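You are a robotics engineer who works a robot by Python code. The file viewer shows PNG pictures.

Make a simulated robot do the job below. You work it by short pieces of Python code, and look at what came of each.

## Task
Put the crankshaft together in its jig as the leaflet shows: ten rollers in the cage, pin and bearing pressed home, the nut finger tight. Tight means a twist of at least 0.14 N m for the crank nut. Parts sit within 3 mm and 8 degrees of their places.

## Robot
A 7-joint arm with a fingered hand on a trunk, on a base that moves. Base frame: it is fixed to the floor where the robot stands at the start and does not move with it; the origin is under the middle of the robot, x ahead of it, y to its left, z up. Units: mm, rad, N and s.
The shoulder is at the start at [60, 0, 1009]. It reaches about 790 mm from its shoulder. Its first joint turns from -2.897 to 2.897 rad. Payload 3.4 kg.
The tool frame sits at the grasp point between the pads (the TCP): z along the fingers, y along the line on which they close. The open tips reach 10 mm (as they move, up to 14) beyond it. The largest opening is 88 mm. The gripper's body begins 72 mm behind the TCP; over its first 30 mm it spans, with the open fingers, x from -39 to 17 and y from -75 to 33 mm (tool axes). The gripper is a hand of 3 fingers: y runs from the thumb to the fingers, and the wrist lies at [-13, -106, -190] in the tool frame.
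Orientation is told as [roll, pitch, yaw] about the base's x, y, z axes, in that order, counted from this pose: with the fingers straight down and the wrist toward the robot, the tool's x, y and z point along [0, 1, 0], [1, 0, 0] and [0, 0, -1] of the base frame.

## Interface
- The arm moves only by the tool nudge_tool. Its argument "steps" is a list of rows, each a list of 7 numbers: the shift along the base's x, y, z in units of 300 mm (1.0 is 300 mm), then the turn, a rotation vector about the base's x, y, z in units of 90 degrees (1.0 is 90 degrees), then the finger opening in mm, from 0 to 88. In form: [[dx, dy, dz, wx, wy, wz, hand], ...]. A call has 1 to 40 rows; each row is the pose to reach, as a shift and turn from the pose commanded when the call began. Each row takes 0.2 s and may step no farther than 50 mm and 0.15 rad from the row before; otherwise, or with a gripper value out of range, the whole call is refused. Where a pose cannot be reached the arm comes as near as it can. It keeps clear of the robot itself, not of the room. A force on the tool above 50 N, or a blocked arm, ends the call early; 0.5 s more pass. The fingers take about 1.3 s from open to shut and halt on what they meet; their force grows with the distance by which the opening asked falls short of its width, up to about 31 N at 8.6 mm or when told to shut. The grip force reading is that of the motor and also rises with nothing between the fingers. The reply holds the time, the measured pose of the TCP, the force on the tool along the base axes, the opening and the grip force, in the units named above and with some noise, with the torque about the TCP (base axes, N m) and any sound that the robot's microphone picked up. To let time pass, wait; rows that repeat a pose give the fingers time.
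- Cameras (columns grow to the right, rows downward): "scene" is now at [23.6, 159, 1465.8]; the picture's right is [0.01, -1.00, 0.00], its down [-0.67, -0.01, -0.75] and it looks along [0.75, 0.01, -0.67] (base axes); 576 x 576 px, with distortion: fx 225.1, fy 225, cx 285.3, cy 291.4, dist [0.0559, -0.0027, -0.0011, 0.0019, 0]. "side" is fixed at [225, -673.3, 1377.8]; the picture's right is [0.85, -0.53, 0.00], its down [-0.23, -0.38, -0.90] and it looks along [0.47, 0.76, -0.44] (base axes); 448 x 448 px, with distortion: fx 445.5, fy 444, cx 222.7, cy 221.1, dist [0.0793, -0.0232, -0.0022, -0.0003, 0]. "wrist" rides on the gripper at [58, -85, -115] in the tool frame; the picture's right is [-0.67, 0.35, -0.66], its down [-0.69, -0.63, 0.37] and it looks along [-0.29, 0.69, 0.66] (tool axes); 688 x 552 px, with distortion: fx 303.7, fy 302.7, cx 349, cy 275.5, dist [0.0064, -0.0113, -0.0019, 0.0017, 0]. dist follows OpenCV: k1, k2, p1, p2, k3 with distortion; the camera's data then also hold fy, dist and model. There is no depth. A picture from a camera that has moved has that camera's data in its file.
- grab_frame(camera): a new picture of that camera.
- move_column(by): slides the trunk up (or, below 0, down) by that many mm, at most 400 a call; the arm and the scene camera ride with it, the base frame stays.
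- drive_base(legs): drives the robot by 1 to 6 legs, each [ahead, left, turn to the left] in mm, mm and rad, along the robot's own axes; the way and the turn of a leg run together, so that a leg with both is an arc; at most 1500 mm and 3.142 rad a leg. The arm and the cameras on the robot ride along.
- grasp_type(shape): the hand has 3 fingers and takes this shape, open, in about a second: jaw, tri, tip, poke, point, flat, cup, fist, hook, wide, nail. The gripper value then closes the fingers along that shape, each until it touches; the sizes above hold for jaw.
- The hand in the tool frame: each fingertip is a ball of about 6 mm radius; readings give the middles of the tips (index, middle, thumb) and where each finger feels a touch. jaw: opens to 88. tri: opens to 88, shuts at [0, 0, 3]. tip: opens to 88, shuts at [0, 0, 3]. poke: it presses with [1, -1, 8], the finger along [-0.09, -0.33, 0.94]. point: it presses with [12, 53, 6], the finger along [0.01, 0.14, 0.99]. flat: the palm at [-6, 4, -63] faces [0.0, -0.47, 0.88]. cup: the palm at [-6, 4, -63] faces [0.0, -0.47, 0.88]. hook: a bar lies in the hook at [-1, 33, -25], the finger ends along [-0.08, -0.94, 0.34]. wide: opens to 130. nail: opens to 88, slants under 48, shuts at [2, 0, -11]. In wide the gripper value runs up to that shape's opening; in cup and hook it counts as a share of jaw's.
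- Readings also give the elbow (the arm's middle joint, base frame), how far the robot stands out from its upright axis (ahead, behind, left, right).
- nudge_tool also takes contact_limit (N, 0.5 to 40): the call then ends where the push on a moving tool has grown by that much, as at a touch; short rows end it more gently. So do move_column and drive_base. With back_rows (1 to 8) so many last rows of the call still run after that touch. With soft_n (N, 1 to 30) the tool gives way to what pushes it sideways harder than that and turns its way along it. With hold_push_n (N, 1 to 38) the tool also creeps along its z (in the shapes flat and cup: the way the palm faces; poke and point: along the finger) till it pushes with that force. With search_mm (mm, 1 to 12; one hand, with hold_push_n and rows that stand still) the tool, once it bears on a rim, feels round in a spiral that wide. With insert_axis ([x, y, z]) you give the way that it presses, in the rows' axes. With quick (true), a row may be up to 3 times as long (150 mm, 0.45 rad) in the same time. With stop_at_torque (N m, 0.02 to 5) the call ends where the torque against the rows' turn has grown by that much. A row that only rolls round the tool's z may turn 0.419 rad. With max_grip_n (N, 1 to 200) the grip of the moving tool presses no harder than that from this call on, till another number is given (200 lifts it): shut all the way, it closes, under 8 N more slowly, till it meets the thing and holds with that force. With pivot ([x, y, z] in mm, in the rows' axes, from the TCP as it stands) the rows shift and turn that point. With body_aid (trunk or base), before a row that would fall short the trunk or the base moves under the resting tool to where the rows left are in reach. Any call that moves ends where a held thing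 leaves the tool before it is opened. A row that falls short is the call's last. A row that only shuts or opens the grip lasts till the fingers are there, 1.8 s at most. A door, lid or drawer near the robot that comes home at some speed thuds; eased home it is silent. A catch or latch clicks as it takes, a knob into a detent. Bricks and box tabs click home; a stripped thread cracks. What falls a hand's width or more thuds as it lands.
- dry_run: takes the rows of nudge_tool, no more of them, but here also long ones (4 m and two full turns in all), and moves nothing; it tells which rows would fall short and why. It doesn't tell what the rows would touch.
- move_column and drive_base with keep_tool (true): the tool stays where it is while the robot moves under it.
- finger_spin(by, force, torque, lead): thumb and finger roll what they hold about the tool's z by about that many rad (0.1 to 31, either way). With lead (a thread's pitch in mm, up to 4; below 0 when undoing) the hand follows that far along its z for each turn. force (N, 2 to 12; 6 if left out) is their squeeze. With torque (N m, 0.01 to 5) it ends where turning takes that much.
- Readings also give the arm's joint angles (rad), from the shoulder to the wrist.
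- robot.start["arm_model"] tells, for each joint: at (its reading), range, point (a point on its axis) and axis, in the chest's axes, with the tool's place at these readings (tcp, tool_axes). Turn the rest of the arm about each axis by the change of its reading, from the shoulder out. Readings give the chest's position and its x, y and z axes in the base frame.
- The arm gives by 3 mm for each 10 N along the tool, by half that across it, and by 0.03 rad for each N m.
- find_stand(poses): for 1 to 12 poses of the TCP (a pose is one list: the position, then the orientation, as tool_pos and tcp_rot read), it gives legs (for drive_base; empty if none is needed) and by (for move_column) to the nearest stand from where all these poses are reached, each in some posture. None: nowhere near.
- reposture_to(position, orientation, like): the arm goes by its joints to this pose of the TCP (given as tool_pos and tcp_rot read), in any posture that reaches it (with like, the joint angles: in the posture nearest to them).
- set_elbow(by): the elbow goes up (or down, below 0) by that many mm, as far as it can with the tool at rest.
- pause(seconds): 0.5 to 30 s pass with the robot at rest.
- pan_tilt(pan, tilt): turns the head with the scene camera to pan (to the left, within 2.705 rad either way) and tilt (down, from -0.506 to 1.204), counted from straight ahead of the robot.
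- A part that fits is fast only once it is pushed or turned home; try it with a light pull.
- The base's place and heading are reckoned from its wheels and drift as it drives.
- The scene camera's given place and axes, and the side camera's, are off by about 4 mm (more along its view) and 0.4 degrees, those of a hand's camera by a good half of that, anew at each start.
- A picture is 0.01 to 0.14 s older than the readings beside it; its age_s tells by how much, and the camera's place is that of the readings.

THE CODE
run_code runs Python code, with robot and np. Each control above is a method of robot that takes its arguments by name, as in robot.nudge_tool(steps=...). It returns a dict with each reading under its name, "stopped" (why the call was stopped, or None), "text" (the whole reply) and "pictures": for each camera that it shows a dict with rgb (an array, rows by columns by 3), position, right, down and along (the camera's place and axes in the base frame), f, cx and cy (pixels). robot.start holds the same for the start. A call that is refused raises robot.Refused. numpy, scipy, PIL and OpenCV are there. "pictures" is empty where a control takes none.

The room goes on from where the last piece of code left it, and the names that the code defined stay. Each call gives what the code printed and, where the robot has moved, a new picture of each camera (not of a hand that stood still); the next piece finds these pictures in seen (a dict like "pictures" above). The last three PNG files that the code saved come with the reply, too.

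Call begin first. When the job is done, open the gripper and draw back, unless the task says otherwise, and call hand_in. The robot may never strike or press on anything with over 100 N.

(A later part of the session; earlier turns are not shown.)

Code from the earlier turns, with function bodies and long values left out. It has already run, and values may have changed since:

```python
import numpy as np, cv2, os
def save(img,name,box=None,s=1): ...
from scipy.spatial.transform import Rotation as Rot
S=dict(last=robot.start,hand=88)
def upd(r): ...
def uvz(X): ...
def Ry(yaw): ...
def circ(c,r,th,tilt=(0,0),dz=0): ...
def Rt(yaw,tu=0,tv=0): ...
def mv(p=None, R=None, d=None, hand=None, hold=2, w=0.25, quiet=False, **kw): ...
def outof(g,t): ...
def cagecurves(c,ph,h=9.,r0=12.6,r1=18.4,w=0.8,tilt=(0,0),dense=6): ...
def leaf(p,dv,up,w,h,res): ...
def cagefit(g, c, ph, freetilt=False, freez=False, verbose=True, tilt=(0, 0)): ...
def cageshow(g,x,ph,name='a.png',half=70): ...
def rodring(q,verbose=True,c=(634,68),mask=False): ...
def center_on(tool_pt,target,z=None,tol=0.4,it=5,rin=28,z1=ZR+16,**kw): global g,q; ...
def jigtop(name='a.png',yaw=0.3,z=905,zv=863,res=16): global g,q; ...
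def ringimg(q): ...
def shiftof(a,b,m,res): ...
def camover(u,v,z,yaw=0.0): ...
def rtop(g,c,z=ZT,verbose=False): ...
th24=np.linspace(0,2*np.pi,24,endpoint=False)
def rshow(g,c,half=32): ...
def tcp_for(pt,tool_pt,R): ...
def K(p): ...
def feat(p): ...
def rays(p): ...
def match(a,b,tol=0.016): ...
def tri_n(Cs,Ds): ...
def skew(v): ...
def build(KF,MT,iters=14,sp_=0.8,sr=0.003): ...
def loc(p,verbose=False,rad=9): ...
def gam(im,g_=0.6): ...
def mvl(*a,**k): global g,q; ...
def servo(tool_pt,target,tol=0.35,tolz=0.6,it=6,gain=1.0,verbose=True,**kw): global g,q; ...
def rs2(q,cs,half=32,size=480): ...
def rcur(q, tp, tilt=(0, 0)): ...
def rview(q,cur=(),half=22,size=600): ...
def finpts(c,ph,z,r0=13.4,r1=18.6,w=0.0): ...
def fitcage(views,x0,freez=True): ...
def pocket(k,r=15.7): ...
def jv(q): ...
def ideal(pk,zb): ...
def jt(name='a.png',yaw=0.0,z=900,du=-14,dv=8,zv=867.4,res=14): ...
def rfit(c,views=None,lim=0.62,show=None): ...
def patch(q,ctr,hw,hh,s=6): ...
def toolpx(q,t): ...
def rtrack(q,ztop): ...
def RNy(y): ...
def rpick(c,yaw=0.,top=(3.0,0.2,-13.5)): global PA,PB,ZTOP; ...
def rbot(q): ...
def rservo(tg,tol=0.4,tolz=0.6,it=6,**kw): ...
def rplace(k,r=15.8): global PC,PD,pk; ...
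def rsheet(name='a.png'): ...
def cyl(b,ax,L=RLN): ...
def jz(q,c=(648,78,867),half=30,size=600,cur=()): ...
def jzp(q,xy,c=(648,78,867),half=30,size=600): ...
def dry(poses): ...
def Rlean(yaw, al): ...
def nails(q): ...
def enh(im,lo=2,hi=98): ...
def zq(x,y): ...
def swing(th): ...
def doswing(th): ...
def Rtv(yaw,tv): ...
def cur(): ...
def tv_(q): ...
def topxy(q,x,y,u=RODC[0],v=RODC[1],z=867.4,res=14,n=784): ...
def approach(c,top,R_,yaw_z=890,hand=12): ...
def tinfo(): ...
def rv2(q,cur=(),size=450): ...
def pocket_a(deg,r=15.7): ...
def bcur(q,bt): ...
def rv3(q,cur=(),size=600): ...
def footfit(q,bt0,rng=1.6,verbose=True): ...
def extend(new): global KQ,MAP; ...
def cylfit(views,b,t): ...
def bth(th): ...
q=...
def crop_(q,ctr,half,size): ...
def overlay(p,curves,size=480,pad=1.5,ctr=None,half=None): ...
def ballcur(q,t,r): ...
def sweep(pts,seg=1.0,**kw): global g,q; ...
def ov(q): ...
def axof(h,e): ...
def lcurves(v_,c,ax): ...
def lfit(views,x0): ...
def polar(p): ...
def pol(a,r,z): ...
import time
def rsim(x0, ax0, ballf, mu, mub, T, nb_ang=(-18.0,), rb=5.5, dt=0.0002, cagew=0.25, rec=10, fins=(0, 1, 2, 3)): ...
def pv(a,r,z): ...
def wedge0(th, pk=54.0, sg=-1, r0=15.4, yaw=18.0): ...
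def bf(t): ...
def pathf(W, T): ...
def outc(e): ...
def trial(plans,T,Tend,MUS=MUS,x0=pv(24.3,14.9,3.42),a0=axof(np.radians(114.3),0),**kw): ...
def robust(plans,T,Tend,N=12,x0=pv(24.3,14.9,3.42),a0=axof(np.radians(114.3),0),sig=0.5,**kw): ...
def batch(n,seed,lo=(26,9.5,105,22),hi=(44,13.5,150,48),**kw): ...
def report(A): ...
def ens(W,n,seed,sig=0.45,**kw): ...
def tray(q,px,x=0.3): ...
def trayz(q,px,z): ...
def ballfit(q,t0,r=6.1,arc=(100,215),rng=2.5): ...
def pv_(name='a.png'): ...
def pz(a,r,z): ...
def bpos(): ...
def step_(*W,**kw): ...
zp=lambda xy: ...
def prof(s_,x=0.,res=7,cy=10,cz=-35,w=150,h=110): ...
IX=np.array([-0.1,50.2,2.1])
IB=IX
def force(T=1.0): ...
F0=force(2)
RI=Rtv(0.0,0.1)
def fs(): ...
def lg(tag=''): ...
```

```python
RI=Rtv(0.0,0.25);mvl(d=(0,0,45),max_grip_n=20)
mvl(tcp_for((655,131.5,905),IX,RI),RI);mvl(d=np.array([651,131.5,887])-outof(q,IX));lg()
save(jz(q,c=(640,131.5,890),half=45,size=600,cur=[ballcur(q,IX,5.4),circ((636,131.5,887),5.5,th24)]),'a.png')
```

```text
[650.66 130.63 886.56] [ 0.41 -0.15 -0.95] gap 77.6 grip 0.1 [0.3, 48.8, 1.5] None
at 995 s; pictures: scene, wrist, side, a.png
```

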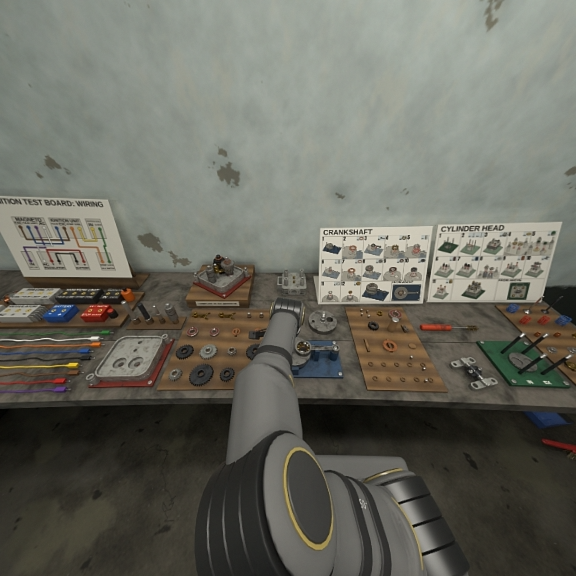

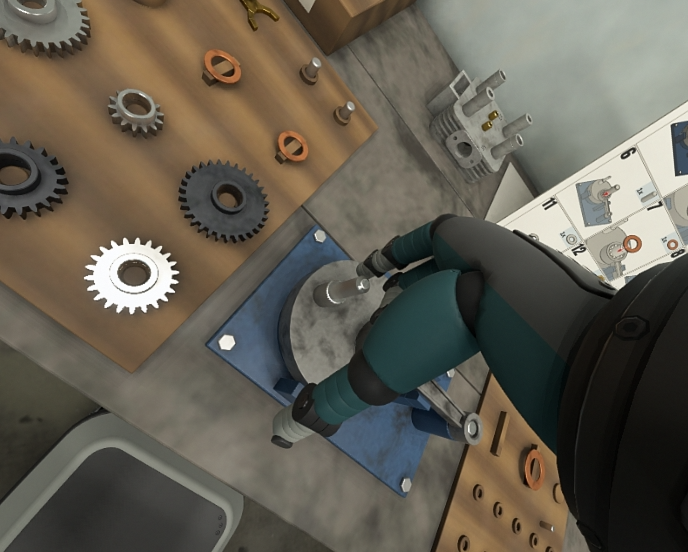

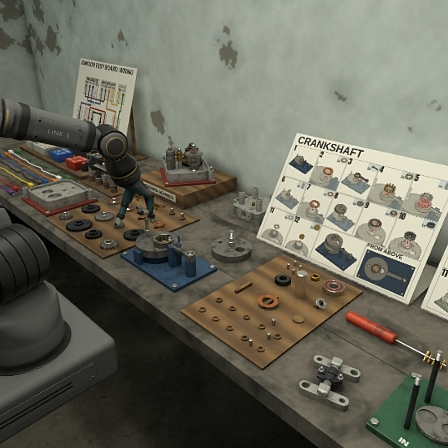

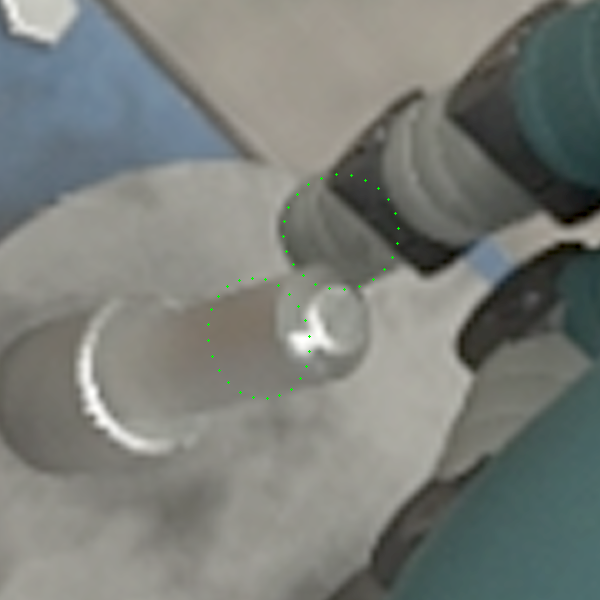

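```python
mvl(d=np.array([648.5,131.5,890.5])-outof(q,IX),hold=4);lg()
for i in range(12):
    mvl(d=(-0.8,0,0),hold=5);lg()
    if fs()[0]>4: break
for i in range(5):
    mvl(d=(0,0,1.0),hold=5);lg('up')
mvl(d=(10,0,0));mvl(d=(0,0,25));lg()
```

```text
[649.11 131.78 889.57] [-0.34 -0.    0.13] gap 77.6 grip 0.0 [0.3, 48.8, 1.5] None 
 [648.61 132.83 889.42] [-0.19  0.05  0.14] gap 77.6 grip 0.0 [0.3, 48.8, 1.5] None 
 [647.16 132.68 889.95] [-0.05 -0.06  0.04] gap 77.6 grip 0.0 [0.3, 48.8, 1.5] None 
 [646.1  132.63 889.35] [-0.31  0.07 -0.01] gap 77.6 grip 0.1 [0.3, 48.8, 1.5] None 
 [645.21 132.68 889.67] [0.13 0.06 0.07] gap 77.6 grip 0.1 [0.3, 48.8, 1.5] None 
 [644.85 132.67 889.4 ] [0.61 0.22 0.16] gap 77.5 grip 0.2 [0.3, 48.8, 1.5] [[-1.2, 43.9, 0.3], None, None] 
 [646.74 132.92 890.07] [ 8.09  0.89 -0.33] gap 77.5 grip 0.0 [-0.6, 46.8, 3.2] [[-1.0, 42.8, 4.2], None, None] 
up [646.31 133.03 890.66] [ 7.84  0.58 -2.33] gap 76.2 grip 0.0 [0.6, 45.9, 2.2] [[1.0, 43.5, 2.8], None, None] 
up [646.24 133.04 891.42] [ 7.86 -0.16 -3.03] gap 75.4 grip 0.1 [0.6, 45.9, 2.2] [[0.1, 42.7, 2.8], None, None] 
up [646.28 133.3  891.99] [ 7.82  1.02 -3.4 ] gap 75.4 grip 0.0 [0.6, 45.9, 2.2] [[-2.2, 43.2, 3.1], None, None] 
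up [646.13 133.26 892.93] [ 7.67  0.94 -3.5 ] gap 75.4 grip 0.1 [0.6, 45.9, 2.2] [[0.2, 43.0, 2.1], None, None] 
up [646.12 133.34 893.71] [ 7.86  1.18 -3.73] gap 75.4 grip 0.1 [0.6, 45.9, 2.2] [[-0.3, 43.1, 3.0], None, None] 
 [654.35 132.33 920.  ] [-0.45 -0.28  0.46] gap 75.7 grip 0.0 [-0.1, 47.7, 1.7] None
at 1041 s; pictures: scene, wrist, side
```

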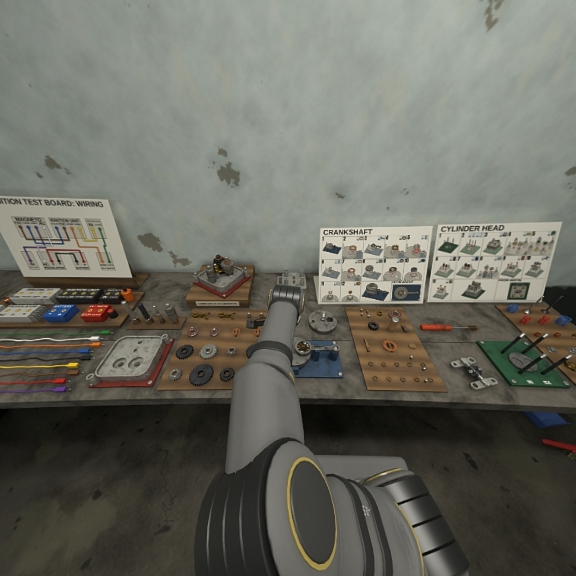

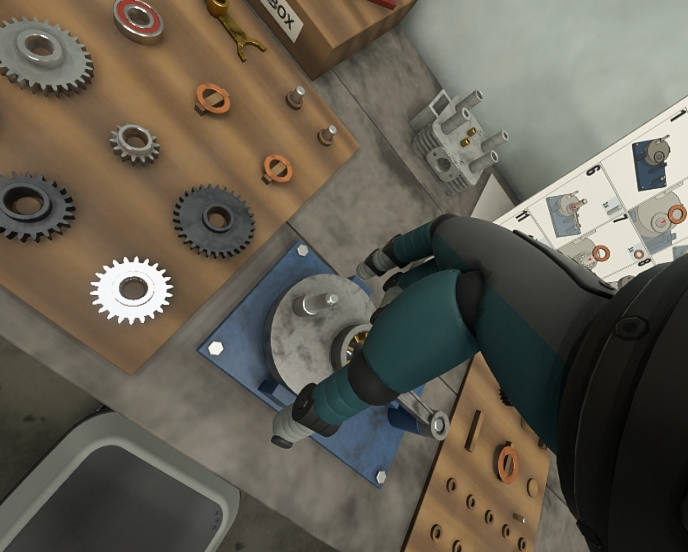

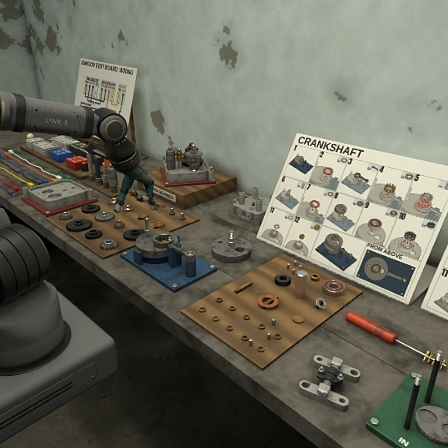

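```python
mvl(d=np.array([650,131.8,890.5])-outof(q,IX),max_grip_n=1.5);mvl(d=np.array([646.5,131.8,890])-outof(q,IX),hold=4);lg()
for i in range(5):
    mvl(d=(-0.8,0,0),hold=5);lg()
    if fs()[0]>4: break
for i in range(3):
    mvl(d=(0,0,1.2),hold=5);lg('up')
mvl(d=(12,0,0));mvl(d=(0,0,45));lg()
upd(robot.grasp_type(shape='point'));S['hand']=0;mvl(hand=0,max_grip_n=20,hold=3);print(S['last']['fingertips'],S['last']['finger_gap'])
mv((600,-60,1130),Rt(1.57,0,0),quiet=True)
s_=robot.grab_frame(camera='scene')['pictures']['scene'];save(prof(s_,x=6),'a.png')
tp=np.array(S['last']['fingertips']);print(tp);g=S['g'];C_=toolpx(g,tp[0])+[25,0]
save(gam(overlay(g,[ballcur(g,tp[0],5.4)],size=900,half=55,ctr=C_),0.7),'b.png')
```

```text
[646.67 131.62 889.32] [ 0.2  -0.2   0.03] gap 76.7 grip 0.1 [0.3, 49.5, 1.9] None 
 [645.17 131.57 889.03] [0.47 0.23 0.  ] gap 76.7 grip 0.1 [0.3, 49.5, 1.9] None 
 [644.83 131.66 889.27] [0.7  0.27 0.  ] gap 74.6 grip 0.0 [0.6, 49.5, 1.4] [[0.1, 44.2, 1.6], None, None] 
 [646.57 130.81 889.91] [ 7.73 -0.13 -0.7 ] gap 75.9 grip 0.1 [-0.9, 46.1, 3.7] [[1.1, 43.0, 3.6], None, None] 
up [646.   130.75 890.49] [ 8.07 -0.   -1.94] gap 75.9 grip 0.1 [0.8, 45.9, 1.5] [[0.6, 42.2, 2.5], None, None] 
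up [646.16 130.59 890.52] [ 7.87  0.29 -2.42] gap 75.9 grip 0.0 [0.8, 45.9, 1.5] [[1.6, 43.1, 2.2], None, None] 
up [646.1  131.05 891.45] [ 7.66 -0.53 -3.34] gap 75.9 grip 0.0 [0.8, 45.9, 1.5] [[1.0, 42.4, 2.3], None, None] 
 [654.98 131.16 938.17] [-0.63 -0.28  0.95] gap 77.2 grip 0.1 [1.2, 48.6, 1.8] None 
[[12.2, 49.4, 1.9], [-8.4, -5.9, -48.3], [15.0, 26.1, -22.7]] 0.0
[[ 12.2  49.4   1.9]
 [ -8.4  -5.9 -48.3]
 [ 14.3  26.2 -22.6]]
at 1080 s; pictures: scene, wrist, side, a.png, b.png
```

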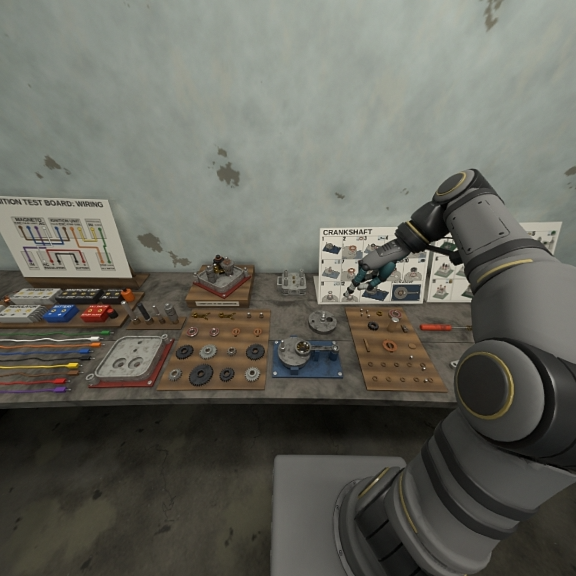

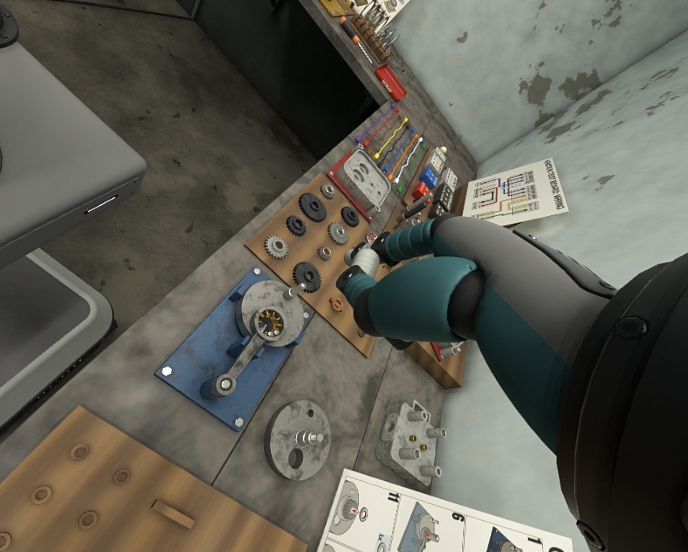

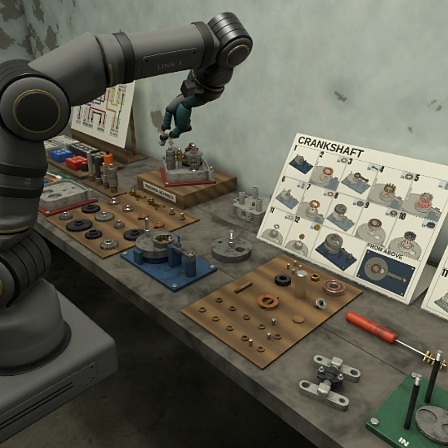

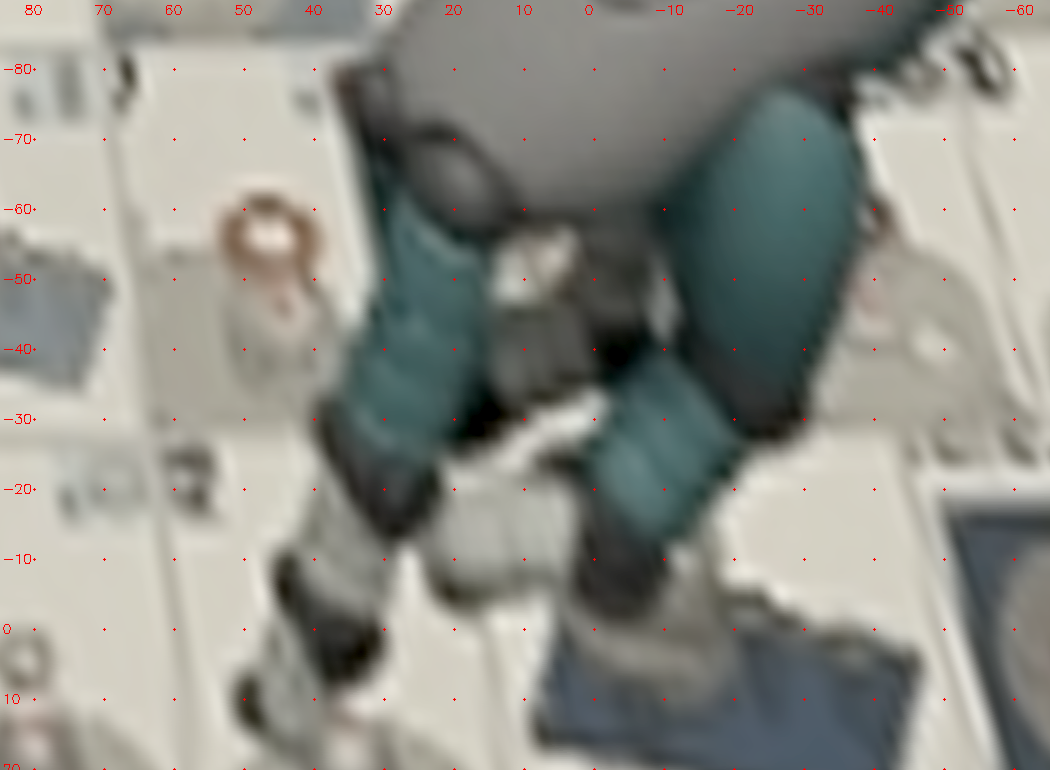

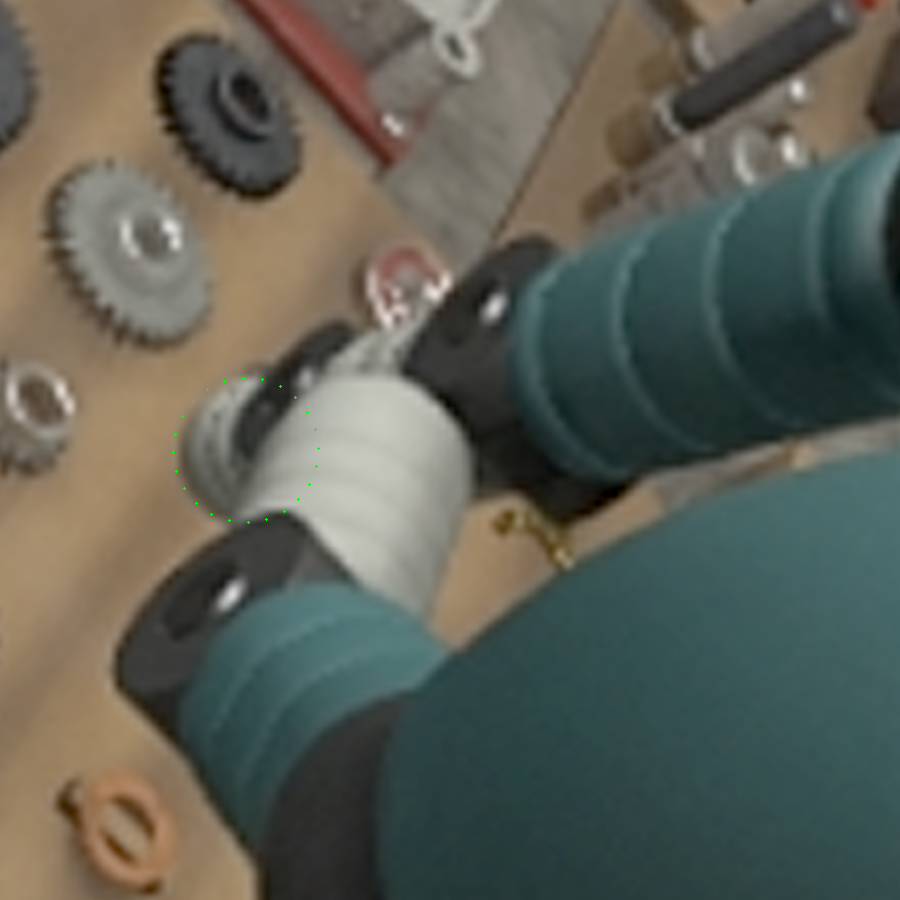

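```python
upd(robot.grasp_type(shape='tip'));S['hand']=74
mv((640,60,1000),Ry(0.3),hand=74,quiet=True)
RI=Rtv(0.0,0.2);mvl(tcp_for((660,131.8,925),IX,RI),RI,hold=3);print(S['last']['fingertips'],S['last']['finger_gap'],S['last']['joint angles'])
IB=ballfit(q,S['last']['fingertips'][0],r=5.4,arc=(130,300),rng=1.5);print(IB)
mvl(d=np.array([651,131.8,891])-outof(q,IB));mvl(d=np.array([647.5,131.8,890.5])-outof(q,IB),hold=4);lg()
for i in range(7):
    mvl(d=(-0.8,0,0),hold=5);lg()
    if fs()[0]>4: break
for i in range(3):
    mvl(d=(0,0,1.3),hold=5);lg('up')
mvl(d=(12,0,0));mvl(d=(0,0,35));lg()
```

```text
[[0.5, 39.5, 4.7], [-6.5, -2.7, -41.0], [0.7, -44.1, 2.2]] 76.6 [1.299, -0.782, 1.426, 2.044, 0.887, 0.899, -0.204]
[ 0.2  39.35  4.7 ]
 [647.74 132.44 890.59] [0.09 0.2  0.29] gap 76.6 grip 0.0 [0.5, 39.5, 4.7] None 
 [646.87 133.23 890.05] [-0.18 -0.12  0.11] gap 76.6 grip 0.1 [0.5, 39.5, 4.7] None 
 [645.96 133.18 889.47] [-0.02  0.28  0.35] gap 76.6 grip 0.1 [0.5, 39.5, 4.7] None 
 [645.12 133.2  888.83] [ 0.52 -0.18 -0.08] gap 76.6 grip 0.2 [0.5, 39.5, 4.7] None 
 [644.22 133.07 889.09] [0.04 0.42 0.  ] gap 72.4 grip 0.0 [-0.9, 42.3, 2.7] None 
 [643.31 133.07 889.53] [ 0.01  0.03 -0.25] gap 72.5 grip 0.2 [-0.9, 42.3, 2.7] None 
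 [642.73 133.02 889.3 ] [-0.3   0.01 -0.09] gap 72.5 grip 0.1 [-0.9, 42.3, 2.7] None 
 [642.29 132.96 888.82] [-0.02  0.    0.08] gap 72.5 grip 0.0 [-0.9, 42.3, 2.7] None 
up [642.34 132.87 890.25] [ 0.14 -0.08 -0.1 ] gap 72.5 grip 0.0 [-0.9, 42.3, 2.7] None 
up [641.8  132.84 891.97] [ 0.16 -0.32 -0.16] gap 72.5 grip 0.1 [-0.9, 42.3, 2.7] None 
up [641.71 132.84 893.52] [-0.25 -0.03  0.19] gap 72.5 grip 0.0 [-0.9, 42.3, 2.7] None 
 [654.56 130.6  928.82] [-0.14  0.36  1.  ] gap 72.5 grip 0.1 [-0.9, 42.3, 2.7] None
at 1102 s; pictures: scene, wrist, side
```

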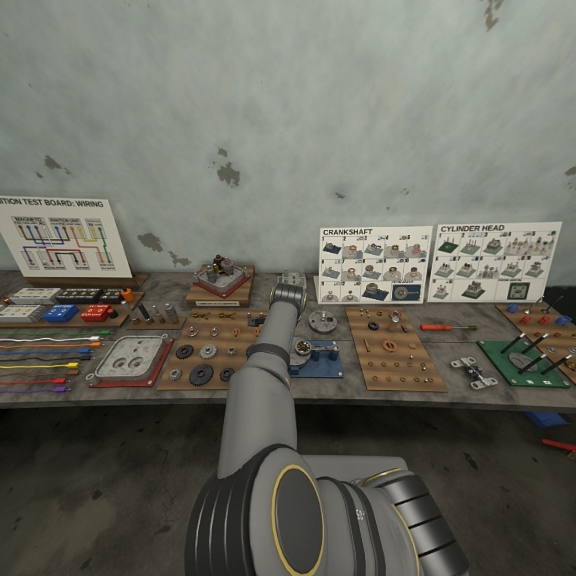

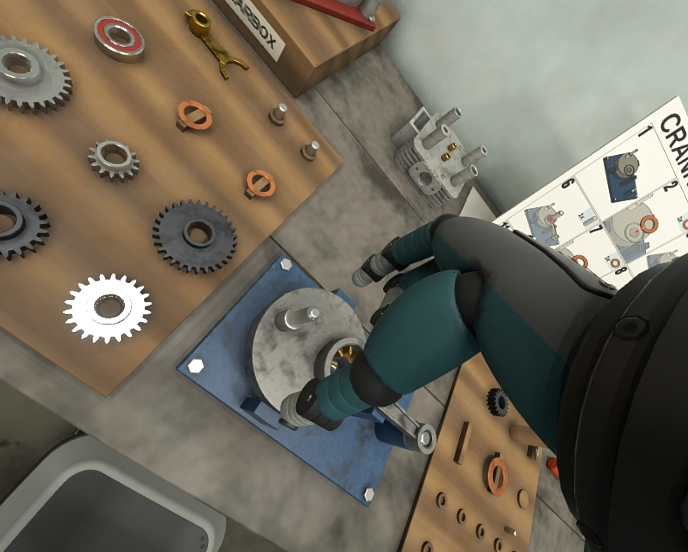

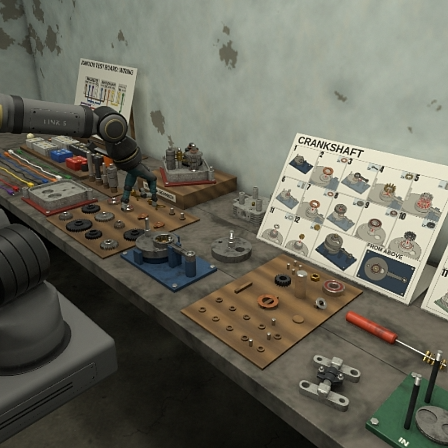

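```python
IB=ballfit(q,S['last']['fingertips'][0],r=5.4,arc=(130,300),rng=1.5);print(IB)
mvl(d=np.array([651,131.8,891])-outof(q,IB));mvl(d=np.array([646.5,131.8,890.5])-outof(q,IB),hold=4);lg()
for i in range(9):
    mvl(d=(-0.7,0,0),hold=5);lg()
    if fs()[0]>3: break
for i in range(3):
    mvl(d=(0,0,1.3),hold=5);lg('up')
mvl(d=(12,0,0));mvl(d=(0,0,35));lg()
```

```text
[ 0.3  42.75  2.7 ]
 [646.78 131.42 890.25] [-0.04 -0.17 -0.03] gap 72.5 grip 0.0 [-0.9, 42.3, 2.7] None 
 [646.23 131.38 890.09] [-0.12 -0.04  0.05] gap 72.5 grip 0.0 [-0.9, 42.3, 2.7] None 
 [645.35 132.19 890.4 ] [-0.16  0.08  0.  ] gap 72.5 grip 0.1 [-0.9, 42.3, 2.7] None 
 [644.86 132.14 890.12] [-0.13 -0.15  0.06] gap 72.5 grip 0.0 [-0.9, 42.3, 2.7] None 
 [643.54 132.17 889.74] [0.59 0.25 0.19] gap 74.6 grip 0.0 [-0.3, 43.3, 3.5] [[-0.2, 38.3, 1.7], None, None] 
 [643.3  132.11 889.76] [ 0.82 -0.1   0.06] gap 73.0 grip 0.0 [0.4, 42.4, 3.2] [[-0.3, 38.5, 3.7], None, None] 
 [642.41 131.95 889.89] [ 1.96 -0.07  0.31] gap 72.2 grip 0.0 [0.4, 42.4, 3.2] [[-0.1, 38.4, 4.3], None, None] 
 [642.71 132.8  890.06] [ 3.35 -0.57  0.62] gap 76.1 grip 0.0 [-0.6, 43.2, 3.9] [[-0.1, 38.2, 0.3], None, None] 
up [642.06 133.07 891.25] [ 3.99  0.34 -1.06] gap 74.0 grip 0.0 [-0.2, 42.5, 2.5] [[-0.5, 39.1, 4.8], None, None] 
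up [642.8  133.07 891.72] [ 4.52  0.87 -0.92] gap 73.9 grip 0.0 [-0.1, 42.4, 2.9] [[-1.2, 39.9, 3.5], None, None] 
up [642.37 133.26 892.52] [ 4.68  0.28 -1.97] gap 73.0 grip 0.1 [0.4, 42.9, 2.4] [[-1.0, 38.8, 4.3], None, None] 
 [651.69 132.44 928.24] [-0.18 -0.17  0.6 ] gap 74.0 grip 0.1 [-0.2, 42.1, 3.7] None
at 1120 s; pictures: scene, wrist, side
```

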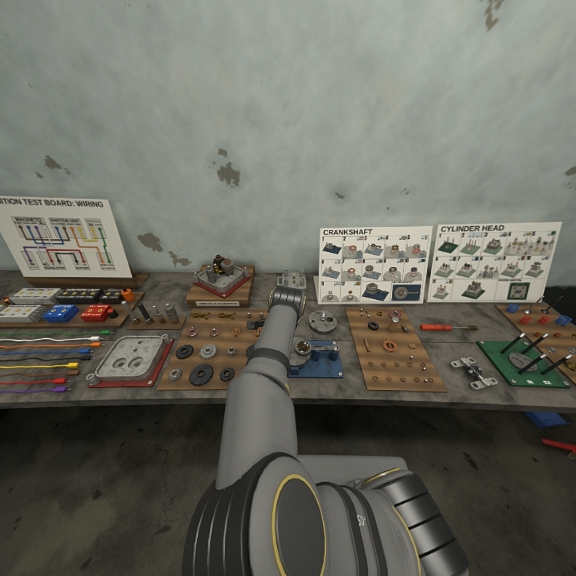

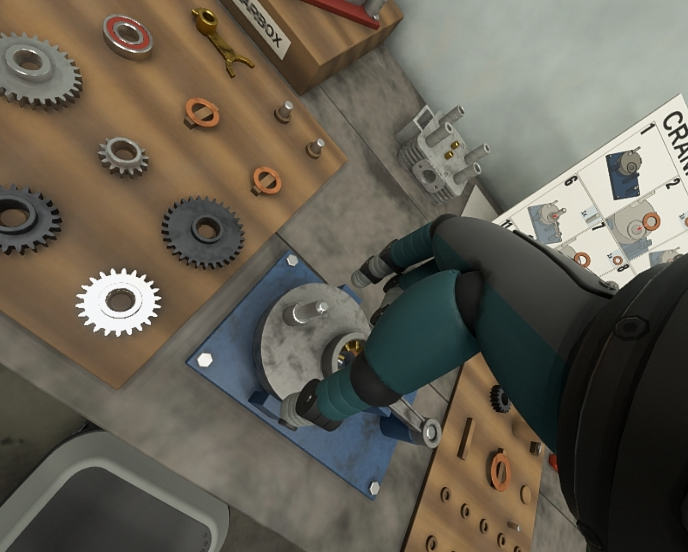

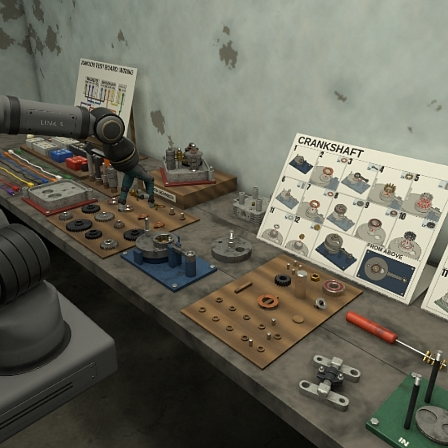

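```python
def hsim(x0,ax0,ballf,mu,mub,T,rb=6.0,kb=0.7e6,dt=2.5e-4,ch=0.7,rec=10,RH=12.35,L=14.0,R_=3.45):
    n=len(x0);x=np.array(x0,float);v=np.zeros((n,3));w=np.zeros((n,3))
    a=np.array(ax0,float);e1=np.cross(a,[0.3,0.2,1.]);e1/=np.linalg.norm(e1,axis=1)[:,None];R=np.stack([e1,np.cross(a,e1),a],2)
    m=4.2;I1=m*(3*R_**2+L**2)/12;I3=m*R_**2/2;h=L/2;k=5e6;c=1200.
    rings=np.array([(R_,h-ch),(R_-ch,h),(R_,ch-h),(R_-ch,-h)]);U=np.zeros((n,9,3));out=[];tch=np.zeros(n,bool);rb=np.broadcast_to(rb,(n,));kb=np.broadcast_to(kb,(n,))
    K_=np.c_[np.full((n,8),k),kb];MU=np.c_[np.repeat(mu[:,None],8,1),mub];ar=np.arange(n);N=int(T/dt)
    for it in range(N):
        t=it*dt;bp=ballf(t);bv=(ballf(t+dt)-bp)/dt;a=R[:,:,2];cc=x[:,None]+rings[None,:,1:]*a[:,None];rr=rings[None,:,:1]
        def sup(d):
            p=d-(d*a[:,None]).sum(-1,keepdims=True)*a[:,None];return cc+rr*p/np.sqrt((p*p).sum(-1,keepdims=True)+4e-4)
        Pf=sup(np.broadcast_to([0,0,-1.],cc.shape));Pw=cc
        for j in range(3):
            er=Pw*[1,1,0];er=er/(np.linalg.norm(er,axis=-1,keepdims=True)+1e-9);Pw=sup(er)
        rw=np.hypot(Pw[...,0],Pw[...,1])
        p=np.einsum('nji,nj->ni',R,bp-x);r=np.hypot(p[:,0],p[:,1])+1e-9;q2=np.c_[r,np.abs(p[:,2])]
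        c1=np.c_[0*r+R_,np.clip(q2[:,1],0,h-ch)];c2=np.c_[np.clip(r,0,R_-ch),0*r+h];u_=np.clip(((R_-r)+(q2[:,1]-h+ch))/2,0,ch);c3=np.c_[R_-u_,h-ch+u_]
        C=np.stack([c1,c2,c3],1);dd=np.linalg.norm(C-q2[:,None],axis=2);C=C[ar,dd.argmin(1)];dd=dd.min(1)
        cw=x+np.einsum('nij,nj->ni',R,np.c_[p[:,:2]/r[:,None]*C[:,:1],np.sign(p[:,2])*C[:,1]])
        pt=np.concatenate([Pf,Pw,cw[:,None]],1);nn=np.concatenate([np.broadcast_to([0,0,1.],cc.shape),-Pw*[1,1,0]/rw[...,None],((cw-bp)/dd[:,None])[:,None]],1);d=np.c_[-Pf[...,2],rw-RH,rb-dd]
        arm=pt-x[:,None];vr=v[:,None]+np.cross(w[:,None],arm);vr[:,8]-=bv
        vn=(vr*nn).sum(-1);vt=vr-vn[...,None]*nn;fn=np.maximum(K_*d-c*vn,0)*(d>0)
        u=U-(U*nn).sum(-1,keepdims=True)*nn+vt*dt;ft=-K_[...,None]*u-c*vt;lim=MU*fn
        ft*=np.minimum(1,lim/(np.linalg.norm(ft,axis=-1)+1e-9))[...,None];U=u*np.minimum(1,lim/(K_*np.linalg.norm(u,axis=-1)+1e-9))[...,None]
        f=fn[...,None]*nn+ft;F=f.sum(1);M=np.cross(arm,f).sum(1);tch|=fn[:,8]>0
        v+=dt*(F/m+[0,0,-9810]);v*=1-8*dt;Ma=(M*a).sum(1)[:,None]*a;w+=dt*((M-Ma)/I1+Ma/I3);w*=(1-np.where(tch,20,1000)*dt)[:,None]
        x+=dt*v;R=R+dt*np.cross(w[:,:,None],R,axis=1)
        if it%20==0: u_,_,vt_=np.linalg.svd(R);R=u_@vt_
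        if it%(N//rec)==0 or it==N-1: out.append(np.c_[np.degrees(np.arccos(np.abs(R[:,2,2]).clip(0,1))),x,np.linalg.norm(f[:,8],axis=1)/1e6,R[:,:,2]])
    return np.array(out)
def linf(W,T):
    W=np.array(W,float);T=np.array(T)
    def f(t):
        k=min(max(np.searchsorted(T,t)-1,0),len(T)-2);u_=np.clip((t-T[k])/(T[k+1]-T[k]),0,1);return W[:,k]*(1-u_)+W[:,k+1]*u_
    return f
rg=np.random.default_rng(0);n=1500
Pm=rg.uniform([-4.5,10.0,-6,6.5,-4,6.0],[1.5,12.5,-1,10.5,0.5,9],(n,6));mu=rg.uniform(0.1,0.35,n);ey=rg.normal(0,0.3,n)
W=np.stack([np.c_[Pm[:,0],ey,0*mu+13.2],np.c_[Pm[:,0],ey,Pm[:,1]],np.c_[Pm[:,2],ey,Pm[:,3]],np.c_[Pm[:,4],ey,Pm[:,5]],np.c_[0*mu+0.5,ey,Pm[:,5]]],1)
t0=time.time();o=hsim(np.tile([4.9,0,3.45],(n,1)),np.tile([1.,0,0],(n,1)),linf(W,[0,0.15,0.55,0.85,1.05]),mu,0*mu+0.45,1.25);print(time.time()-t0)
up=o[-1,:,0]<15;print(up.mean())
def rep(Pm,up,names):
    for c_,nm in enumerate(names):
        e=np.quantile(Pm[:,c_],np.linspace(0,1,7));print(nm,' | '.join('%.2f: %.2f'%((a+b)/2,up[m].mean()) for a,b in zip(e[:-1],e[1:]) for m in [(Pm[:,c_]>=a)&(Pm[:,c_]<=b)]))
rep(np.c_[Pm,mu,np.abs(ey)],up,'x0 z0 x1 z1 x2 z2 mu ey'.split())
```

```text
49.216907024383545
0.106
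x0 -4.06: 0.00 | -3.07: 0.06 | -1.94: 0.16 | -0.89: 0.21 | 0.12: 0.16 | 1.07: 0.04
z0 10.20: 0.12 | 10.61: 0.13 | 11.02: 0.07 | 11.45: 0.08 | 11.87: 0.12 | 12.28: 0.12
x1 -5.62: 0.26 | -4.79: 0.19 | -3.91: 0.10 | -3.09: 0.05 | -2.28: 0.01 | -1.43: 0.02
z1 6.83: 0.18 | 7.53: 0.15 | 8.20: 0.12 | 8.88: 0.12 | 9.55: 0.04 | 10.18: 0.02
x2 -3.62: 0.13 | -2.89: 0.10 | -2.18: 0.10 | -1.43: 0.12 | -0.67: 0.10 | 0.10: 0.08
z2 6.25: 0.11 | 6.75: 0.13 | 7.25: 0.10 | 7.74: 0.12 | 8.23: 0.08 | 8.73: 0.09
mu 0.12: 0.11 | 0.17: 0.13 | 0.21: 0.14 | 0.25: 0.11 | 0.29: 0.07 | 0.33: 0.08
ey 0.03: 0.19 | 0.10: 0.17 | 0.16: 0.16 | 0.24: 0.09 | 0.34: 0.01 | 0.79: 0.02
at 1120 s; pictures: none, as the robot has not moved
```

```python
def clipW(W,rmax=6.6,zmin=6.2):
    W=W.copy();r=np.hypot(W[...,0],W[...,1]);W[...,:2]*=np.minimum(1,rmax/r)[...,None];W[...,2]=np.clip(W[...,2],zmin,13);return W
def evalW(W,off,rg,sig=0.5,rb=6.0,rmax=6.6,mub=0.45,slack=0.0):
    n=len(W);off=np.broadcast_to(off,(n,));E=rg.normal(0,sig,(n,1,3))*[1,1,0.8];mu=rg.uniform(0.12,0.35,n)
    xe=np.sqrt(12.3**2-(off+3.45)**2);x0=np.c_[np.minimum(xe-6.3,np.sqrt(12.3**2-(off+2.75)**2)-7.0)-slack,off,0*off+3.45]
    W=clipW(W+E,rmax+0.2);W0=W[:,:1].copy();W0[:,0,2]=13.3;W=np.concatenate([W0,W],1);K=W.shape[1]
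    o=hsim(x0,np.tile([1.,0,0],(n,1)),linf(W,np.r_[0,np.linspace(0.15,1.0,K-1)]),mu,0*mu+mub,1.15,rb=rb,rec=20)
    return o,(o[-1,:,0]<15)*1.0+0.6*(90-o[:,:,0].min(0))/90
def rndW(n,rg,K=4):
    a=rg.uniform(0,2*np.pi,(n,K));r=6.6*np.sqrt(rg.uniform(0.1,1,(n,K)));W=np.stack([r*np.cos(a),r*np.sin(a),rg.uniform(6.2,11,(n,K))],-1)
    for k in range(1,K): W[:,k,:2]=W[:,k-1,:2]+rg.normal(0,3.0,(n,2))
    W[:,0,2]=rg.uniform(9,12.5,n);return clipW(W)
rg=np.random.default_rng(1);POP={}
t0=time.time()
for off in(4.7,7.1):
    W=rndW(2600,rg);o,sc_=evalW(W,off,rg);POP[off]=(W,sc_);print(off,(sc_>1).mean(),(sc_>0.25).mean(),time.time()-t0)
    for i in np.argsort(-sc_)[:10]: print(W[i].round(1).tolist(),sc_[i].round(2))
```

```text
4.7 0.001153846153846154 0.013076923076923076 71.96337032318115
[[-2.3, 3.1, 10.1], [-3.8, 5.4, 7.9], [-4.1, -0.9, 6.4], [-1.7, 2.7, 7.1]] 1.6
[[-4.7, 3.9, 10.7], [-5.3, 4.0, 7.0], [-5.0, 4.3, 9.3], [-5.9, 2.9, 6.8]] 1.6
[[-3.2, 5.8, 10.2], [-4.5, 0.9, 7.1], [-6.6, -0.6, 8.4], [-5.6, -3.4, 6.9]] 1.6
[[-1.8, 5.5, 10.4], [-5.7, 3.3, 8.6], [-6.5, 0.9, 9.4], [-6.6, 0.5, 7.1]] 0.47
[[0.7, 2.7, 10.0], [4.7, 1.9, 10.3], [2.8, 6.0, 6.2], [2.4, 6.2, 10.7]] 0.42
[[-2.8, 3.1, 11.4], [0.5, 3.7, 6.4], [-2.3, 4.4, 9.8], [-4.7, 4.7, 10.6]] 0.4
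[[-4.4, 3.1, 10.3], [-5.6, 3.6, 8.4], [-3.5, 5.6, 7.6], [-2.3, 6.2, 9.6]] 0.4
[[-3.3, 5.6, 10.9], [-5.4, 3.8, 8.1], [-5.9, 3.0, 7.2], [-5.1, 4.2, 6.3]] 0.39
[[-3.9, 3.8, 9.5], [-5.8, 3.1, 9.9], [-5.9, 3.0, 7.3], [-6.4, 1.5, 10.2]] 0.37
[[-2.9, 3.3, 11.7], [-2.2, 6.2, 6.8], [-2.3, 6.2, 7.2], [-1.5, 6.4, 7.9]] 0.37
7.1 0.0003846153846153846 0.002307692307692308 141.05916476249695
[[-1.1, 3.9, 11.6], [-5.5, 3.6, 10.5], [-4.2, 5.1, 7.0], [-4.0, 5.2, 7.2]] 1.6
[[3.3, 4.7, 10.1], [4.5, 4.8, 7.2], [3.8, 5.4, 6.6], [5.2, 4.0, 10.8]] 0.44
[[-0.5, 6.5, 10.7], [-0.4, 6.6, 6.6], [0.8, 6.6, 10.5], [0.1, 6.6, 10.3]] 0.36
[[2.2, 4.9, 10.2], [1.6, 6.4, 8.5], [-0.4, 6.6, 6.7], [4.5, 4.8, 10.2]] 0.33
[[-2.4, 6.0, 10.1], [-4.2, 5.1, 8.4], [-1.8, 6.3, 6.4], [0.8, 6.6, 10.0]] 0.29
[[4.7, 4.3, 9.5], [6.3, 2.0, 10.6], [1.6, 6.4, 6.5], [2.2, 6.2, 9.0]] 0.26
[[-1.4, 5.8, 12.3], [0.9, 6.5, 6.3], [-0.9, 6.5, 8.4], [-1.1, 6.5, 6.7]] 0.23
[[1.8, 4.1, 10.8], [0.0, 6.6, 6.8], [1.2, 6.5, 8.8], [1.8, 6.3, 9.0]] 0.23
[[-2.8, 5.9, 10.4], [1.2, 6.5, 10.1], [-1.0, 6.5, 6.7], [-3.0, 5.9, 8.5]] 0.21
[[0.2, 4.5, 10.0], [-0.6, 2.6, 9.6], [-1.5, 6.4, 6.3], [-4.1, 3.1, 7.5]] 0.21
at 1120 s; pictures: none, as the robot has not moved
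```

```python
def nsim(x0,ax0,ballf,mu,T,nd=15.,pl=37.,nyaw=0.,rb=5.2,kb=0.7e6,dt=2.5e-4,ch=0.7,rec=20,RH=12.35,L=14.0,R_=3.45,mun=0.35,mub=0.45,kf=2e6,roll=0.):
    # nail tip 6.6 from ball centre, nd deg toward +x from straight down; plate rises toward +x at pl deg from vertical
    n=len(x0);x=np.array(x0,float);v=np.zeros((n,3));w=np.zeros((n,3))
    a=np.array(ax0,float);e1=np.cross(a,[0.3,0.2,1.]);e1/=np.linalg.norm(e1,axis=1)[:,None];R=np.stack([e1,np.cross(a,e1),a],2)
    m=4.2;I1=m*(3*R_**2+L**2)/12;I3=m*R_**2/2;h=L/2;k=5e6;c=1000.;mf=8.
    tip=6.5*np.array([np.sin(np.radians(nd)),0,-np.cos(np.radians(nd))]);up=np.array([np.sin(np.radians(pl)),0,np.cos(np.radians(pl))])
    NP=np.array([tip+up*s+[0,y,0] for s,ys in((0,np.linspace(-3.7,3.7,13)),(1.5,np.linspace(-3.7,3.7,7)),(3.2,np.linspace(-3.7,3.7,7)),(5.5,np.linspace(-3.7,3.7,11))) for y in ys])
    NP=np.einsum('nij,kj->nki',Rot.from_euler('xz',np.c_[np.broadcast_to(roll,(n,)),np.broadcast_to(nyaw,(n,))]).as_matrix(),NP);nN=NP.shape[1]
    rings=np.array([(R_,h-ch),(R_-ch,h),(R_,ch-h),(R_-ch,-h)]);U=np.zeros((n,10,3));out=[];tch=np.zeros(n,bool)
    K_=np.r_[[k]*8,kb,k][None];MU=np.c_[np.repeat(mu[:,None],8,1),0*mu+mub,np.maximum(mu,mun)];ar=np.arange(n);N=int(T/dt);bp=ballf(0).copy();bv=0*bp
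    for it in range(N):
        t=it*dt;a=R[:,:,2];cc=x[:,None]+rings[None,:,1:]*a[:,None];rr=rings[None,:,:1]
        def sup(d):
            p=d-(d*a[:,None]).sum(-1,keepdims=True)*a[:,None];return cc+rr*p/np.sqrt((p*p).sum(-1,keepdims=True)+4e-4)
        Pf=sup(np.broadcast_to([0,0,-1.],cc.shape));Pw=cc
        for j in range(2):
            er=Pw*[1,1,0];er=er/(np.linalg.norm(er,axis=-1,keepdims=True)+1e-9);Pw=sup(er)
        rw=np.hypot(Pw[...,0],Pw[...,1])
        p=np.einsum('nji,nj->ni',R,bp-x);r=np.hypot(p[:,0],p[:,1])+1e-9;q2=np.c_[r,np.abs(p[:,2])]
        c1=np.c_[0*r+R_,np.clip(q2[:,1],0,h-ch)];c2=np.c_[np.clip(r,0,R_-ch),0*r+h];u_=np.clip(((R_-r)+(q2[:,1]-h+ch))/2,0,ch);c3=np.c_[R_-u_,h-ch+u_]
        C=np.stack([c1,c2,c3],1);dd=np.linalg.norm(C-q2[:,None],axis=2);C=C[ar,dd.argmin(1)];dd=dd.min(1)
        cw=x+np.einsum('nij,nj->ni',R,np.c_[p[:,:2]/r[:,None]*C[:,:1],np.sign(p[:,2])*C[:,1]])
        Q=bp[:,None]+NP;pq=(Q-x[:,None])@R;rq=np.hypot(pq[...,0],pq[...,1])+1e-9;zq=np.abs(pq[...,2]);D1=rq-R_;D2=zq-h;D3=(rq+zq-(R_+h-ch))*0.7071;dq=-np.maximum(np.maximum(D1,D2),D3)
        wq=np.exp((dq-dq.max(1,keepdims=True))/0.04);wq/=wq.sum(1,keepdims=True);s1=(-D1==dq);s2=(-D2==dq)&~s1;s3=~s1&~s2;cr=(s1+0.7071*s3)*wq/rq
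        nl=np.c_[(pq[...,0]*cr).sum(1),(pq[...,1]*cr).sum(1),(np.sign(pq[...,2])*(s2+0.7071*s3)*wq).sum(1)];nl/=np.linalg.norm(nl,axis=1)[:,None]+1e-9
        pt=np.concatenate([Pf,Pw,cw[:,None],(Q*wq[...,None]).sum(1)[:,None]],1);nn=np.concatenate([np.broadcast_to([0,0,1.],cc.shape),-Pw*[1,1,0]/rw[...,None],((cw-bp)/dd[:,None])[:,None],-np.einsum('nij,nj->ni',R,nl)[:,None]],1);d=np.c_[-Pf[...,2],rw-RH,rb-dd,dq.max(1)]
        arm=pt-x[:,None];vr=v[:,None]+np.cross(w[:,None],arm);vr[:,8:]-=bv[:,None]
        vn=(vr*nn).sum(-1);vt=vr-vn[...,None]*nn;fn=np.maximum(K_*d-c*vn,0)*(d>0)
        u=U-(U*nn).sum(-1,keepdims=True)*nn+vt*dt;ft=-K_[...,None]*u-c*vt;lim=MU*fn
        ft*=np.minimum(1,lim/(np.linalg.norm(ft,axis=-1)+1e-9))[...,None];U=u*np.minimum(1,lim/(K_*np.linalg.norm(u,axis=-1)+1e-9))[...,None]
        f=fn[...,None]*nn+ft;F=f.sum(1);M=np.cross(arm,f).sum(1);tch|=fn[:,8:].sum(1)>0;Ff=f[:,8:].sum(1)
        b0=ballf(t);bv+=dt*(kf*(b0-bp)-Ff-12000*(bv-(ballf(t+dt)-b0)/dt))/mf;bp+=dt*bv
        v+=dt*(F/m+[0,0,-9810]);v*=1-8*dt;Ma=(M*a).sum(1)[:,None]*a;w+=dt*((M-Ma)/I1+Ma/I3);w*=(1-np.where(tch,20,1000)*dt)[:,None]
        x+=dt*v;R=R+dt*np.cross(w[:,:,None],R,axis=1)
        if it%20==0: u_,_,vt_=np.linalg.svd(R);R=u_@vt_
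        if it%(N//rec)==0 or it==N-1: out.append(np.c_[np.degrees(np.arccos(np.abs(R[:,2,2]).clip(0,1))),x,np.linalg.norm(Ff,axis=1)/1e6,R[:,:,2],bp])
    return np.array(out)
def evalN(W,off,rg,sig=0.5,slack=0.0,**kw):
    n=len(W);off=np.broadcast_to(off,(n,));E=rg.normal(0,sig,(n,1,3))*[1,1,0.7];mu=rg.uniform(0.12,0.35,n)
    xe=np.sqrt(12.3**2-(np.abs(off)+3.45)**2);x0=np.c_[np.minimum(xe-6.3,np.sqrt(12.3**2-(np.abs(off)+2.75)**2)-7.0)-slack,off,0*off+3.45]
    W=clipW(W+E,7.4,6.4);W0=W[:,:1].copy();W0[:,0,2]=13.8;W=np.concatenate([W0,W],1);K=W.shape[1]
    o=nsim(x0,np.tile([1.,0,0],(n,1)),linf(W,np.r_[0,np.linspace(0.12,0.85,K-1)]),mu,1.0,**kw)
    return o,(o[-1,:,0]<15)*1.0+0.6*(90-o[:,:,0].min(0))/90,mu
def cem(W0,sd,off,its=5,n=500,fixy=False,seed=0,**kw):
    rg=np.random.default_rng(seed);m_=np.array(W0,float);sd=np.ones_like(m_)*sd
    for it in range(its):
        W=clipW(m_+sd*rg.normal(size=(n,)+m_.shape),7.2,6.4);of=off+rg.normal(0,0.4,n);o,s,mu=evalN(W,of,rg,**kw)
        el=np.argsort(-s)[:max(40,int((s>1).sum()))];m_=W[el].mean(0);sd=0.85*W[el].std(0);print(it,'up %.2f'%(s>1).mean(),'lowmu %.2f himu %.2f'%((s[mu<0.23]>1).mean(),(s[mu>0.23]>1).mean()),m_.round(1).tolist(),flush=True)
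    print('sd',sd.round(1).tolist());return m_,sd
t0=time.time()
W0=[[-2.5,0,12.3],[-5,0,11],[-5,0,8.5],[-2,0,7.5],[1,0,7.5]]
mA,sdA=cem(W0,np.array([1.2,0.01,0.9]),0.,its=5);print(time.time()-t0)
```

```text
0 up 0.32 lowmu 0.27 himu 0.38 [[-2.1, -0.0, 12.2], [-5.1, 0.0, 11.0], [-5.2, -0.0, 8.4], [-2.2, -0.0, 7.6], [1.1, -0.0, 7.7]]
1 up 0.50 lowmu 0.40 himu 0.61 [[-2.1, -0.0, 12.1], [-5.0, 0.0, 10.9], [-5.3, 0.0, 8.3], [-2.3, 0.0, 7.7], [1.1, -0.0, 7.6]]
2 up 0.58 lowmu 0.46 himu 0.70 [[-2.1, -0.0, 12.1], [-5.1, 0.0, 10.9], [-5.3, 0.0, 8.3], [-2.2, 0.0, 7.7], [1.1, -0.0, 7.6]]
3 up 0.65 lowmu 0.52 himu 0.75 [[-2.1, -0.0, 12.1], [-5.0, 0.0, 10.9], [-5.2, 0.0, 8.3], [-2.2, 0.0, 7.7], [1.1, -0.0, 7.7]]
4 up 0.63 lowmu 0.52 himu 0.73 [[-2.1, -0.0, 12.1], [-5.0, 0.0, 10.9], [-5.2, 0.0, 8.3], [-2.2, 0.0, 7.7], [1.1, 0.0, 7.6]]
sd [[0.2, 0.0, 0.3], [0.5, 0.0, 0.3], [0.4, 0.0, 0.4], [0.5, 0.0, 0.4], [0.5, 0.0, 0.3]]
105.77870917320251
at 1120 s; pictures: none, as the robot has not moved
```

```python
RI=Rtv(1.62,0.35);IB=np.array([0.3,42.7,2.8])
NK=[]
for y_,p_ in((0.5,(660,70,940)),(1.0,(660,70,925)),(1.35,(655,70,915)),(1.62,(640,70,915)),(1.62,(670,100,885))):
    R_=Rtv(y_,0.35);mvl(tcp_for(p_,IB,R_),R_);NK.append(q);print(q['sig'],q['nin'],S['last']['joint angles'])
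save(q['rgb'],'a.png',s=1.5)
```

```text
0.116587477511524 249 [1.676, -0.457, 1.606, 1.902, 0.71, 1.045, -0.815]
0.1111950606207975 195 [2.005, -0.426, 1.909, 1.817, 0.735, 1.122, -1.346]
0.11369842306239968 172 [2.176, -0.476, 2.051, 1.74, 0.766, 1.229, -1.709]
0.12819172854607774 154 [2.22, -0.476, 2.101, 1.714, 0.733, 1.299, -1.937]
0.08791788903938315 183 [2.271, -0.66, 2.155, 1.592, 0.873, 1.302, -1.934]
at 1127 s; pictures: scene, wrist, side, a.png
```

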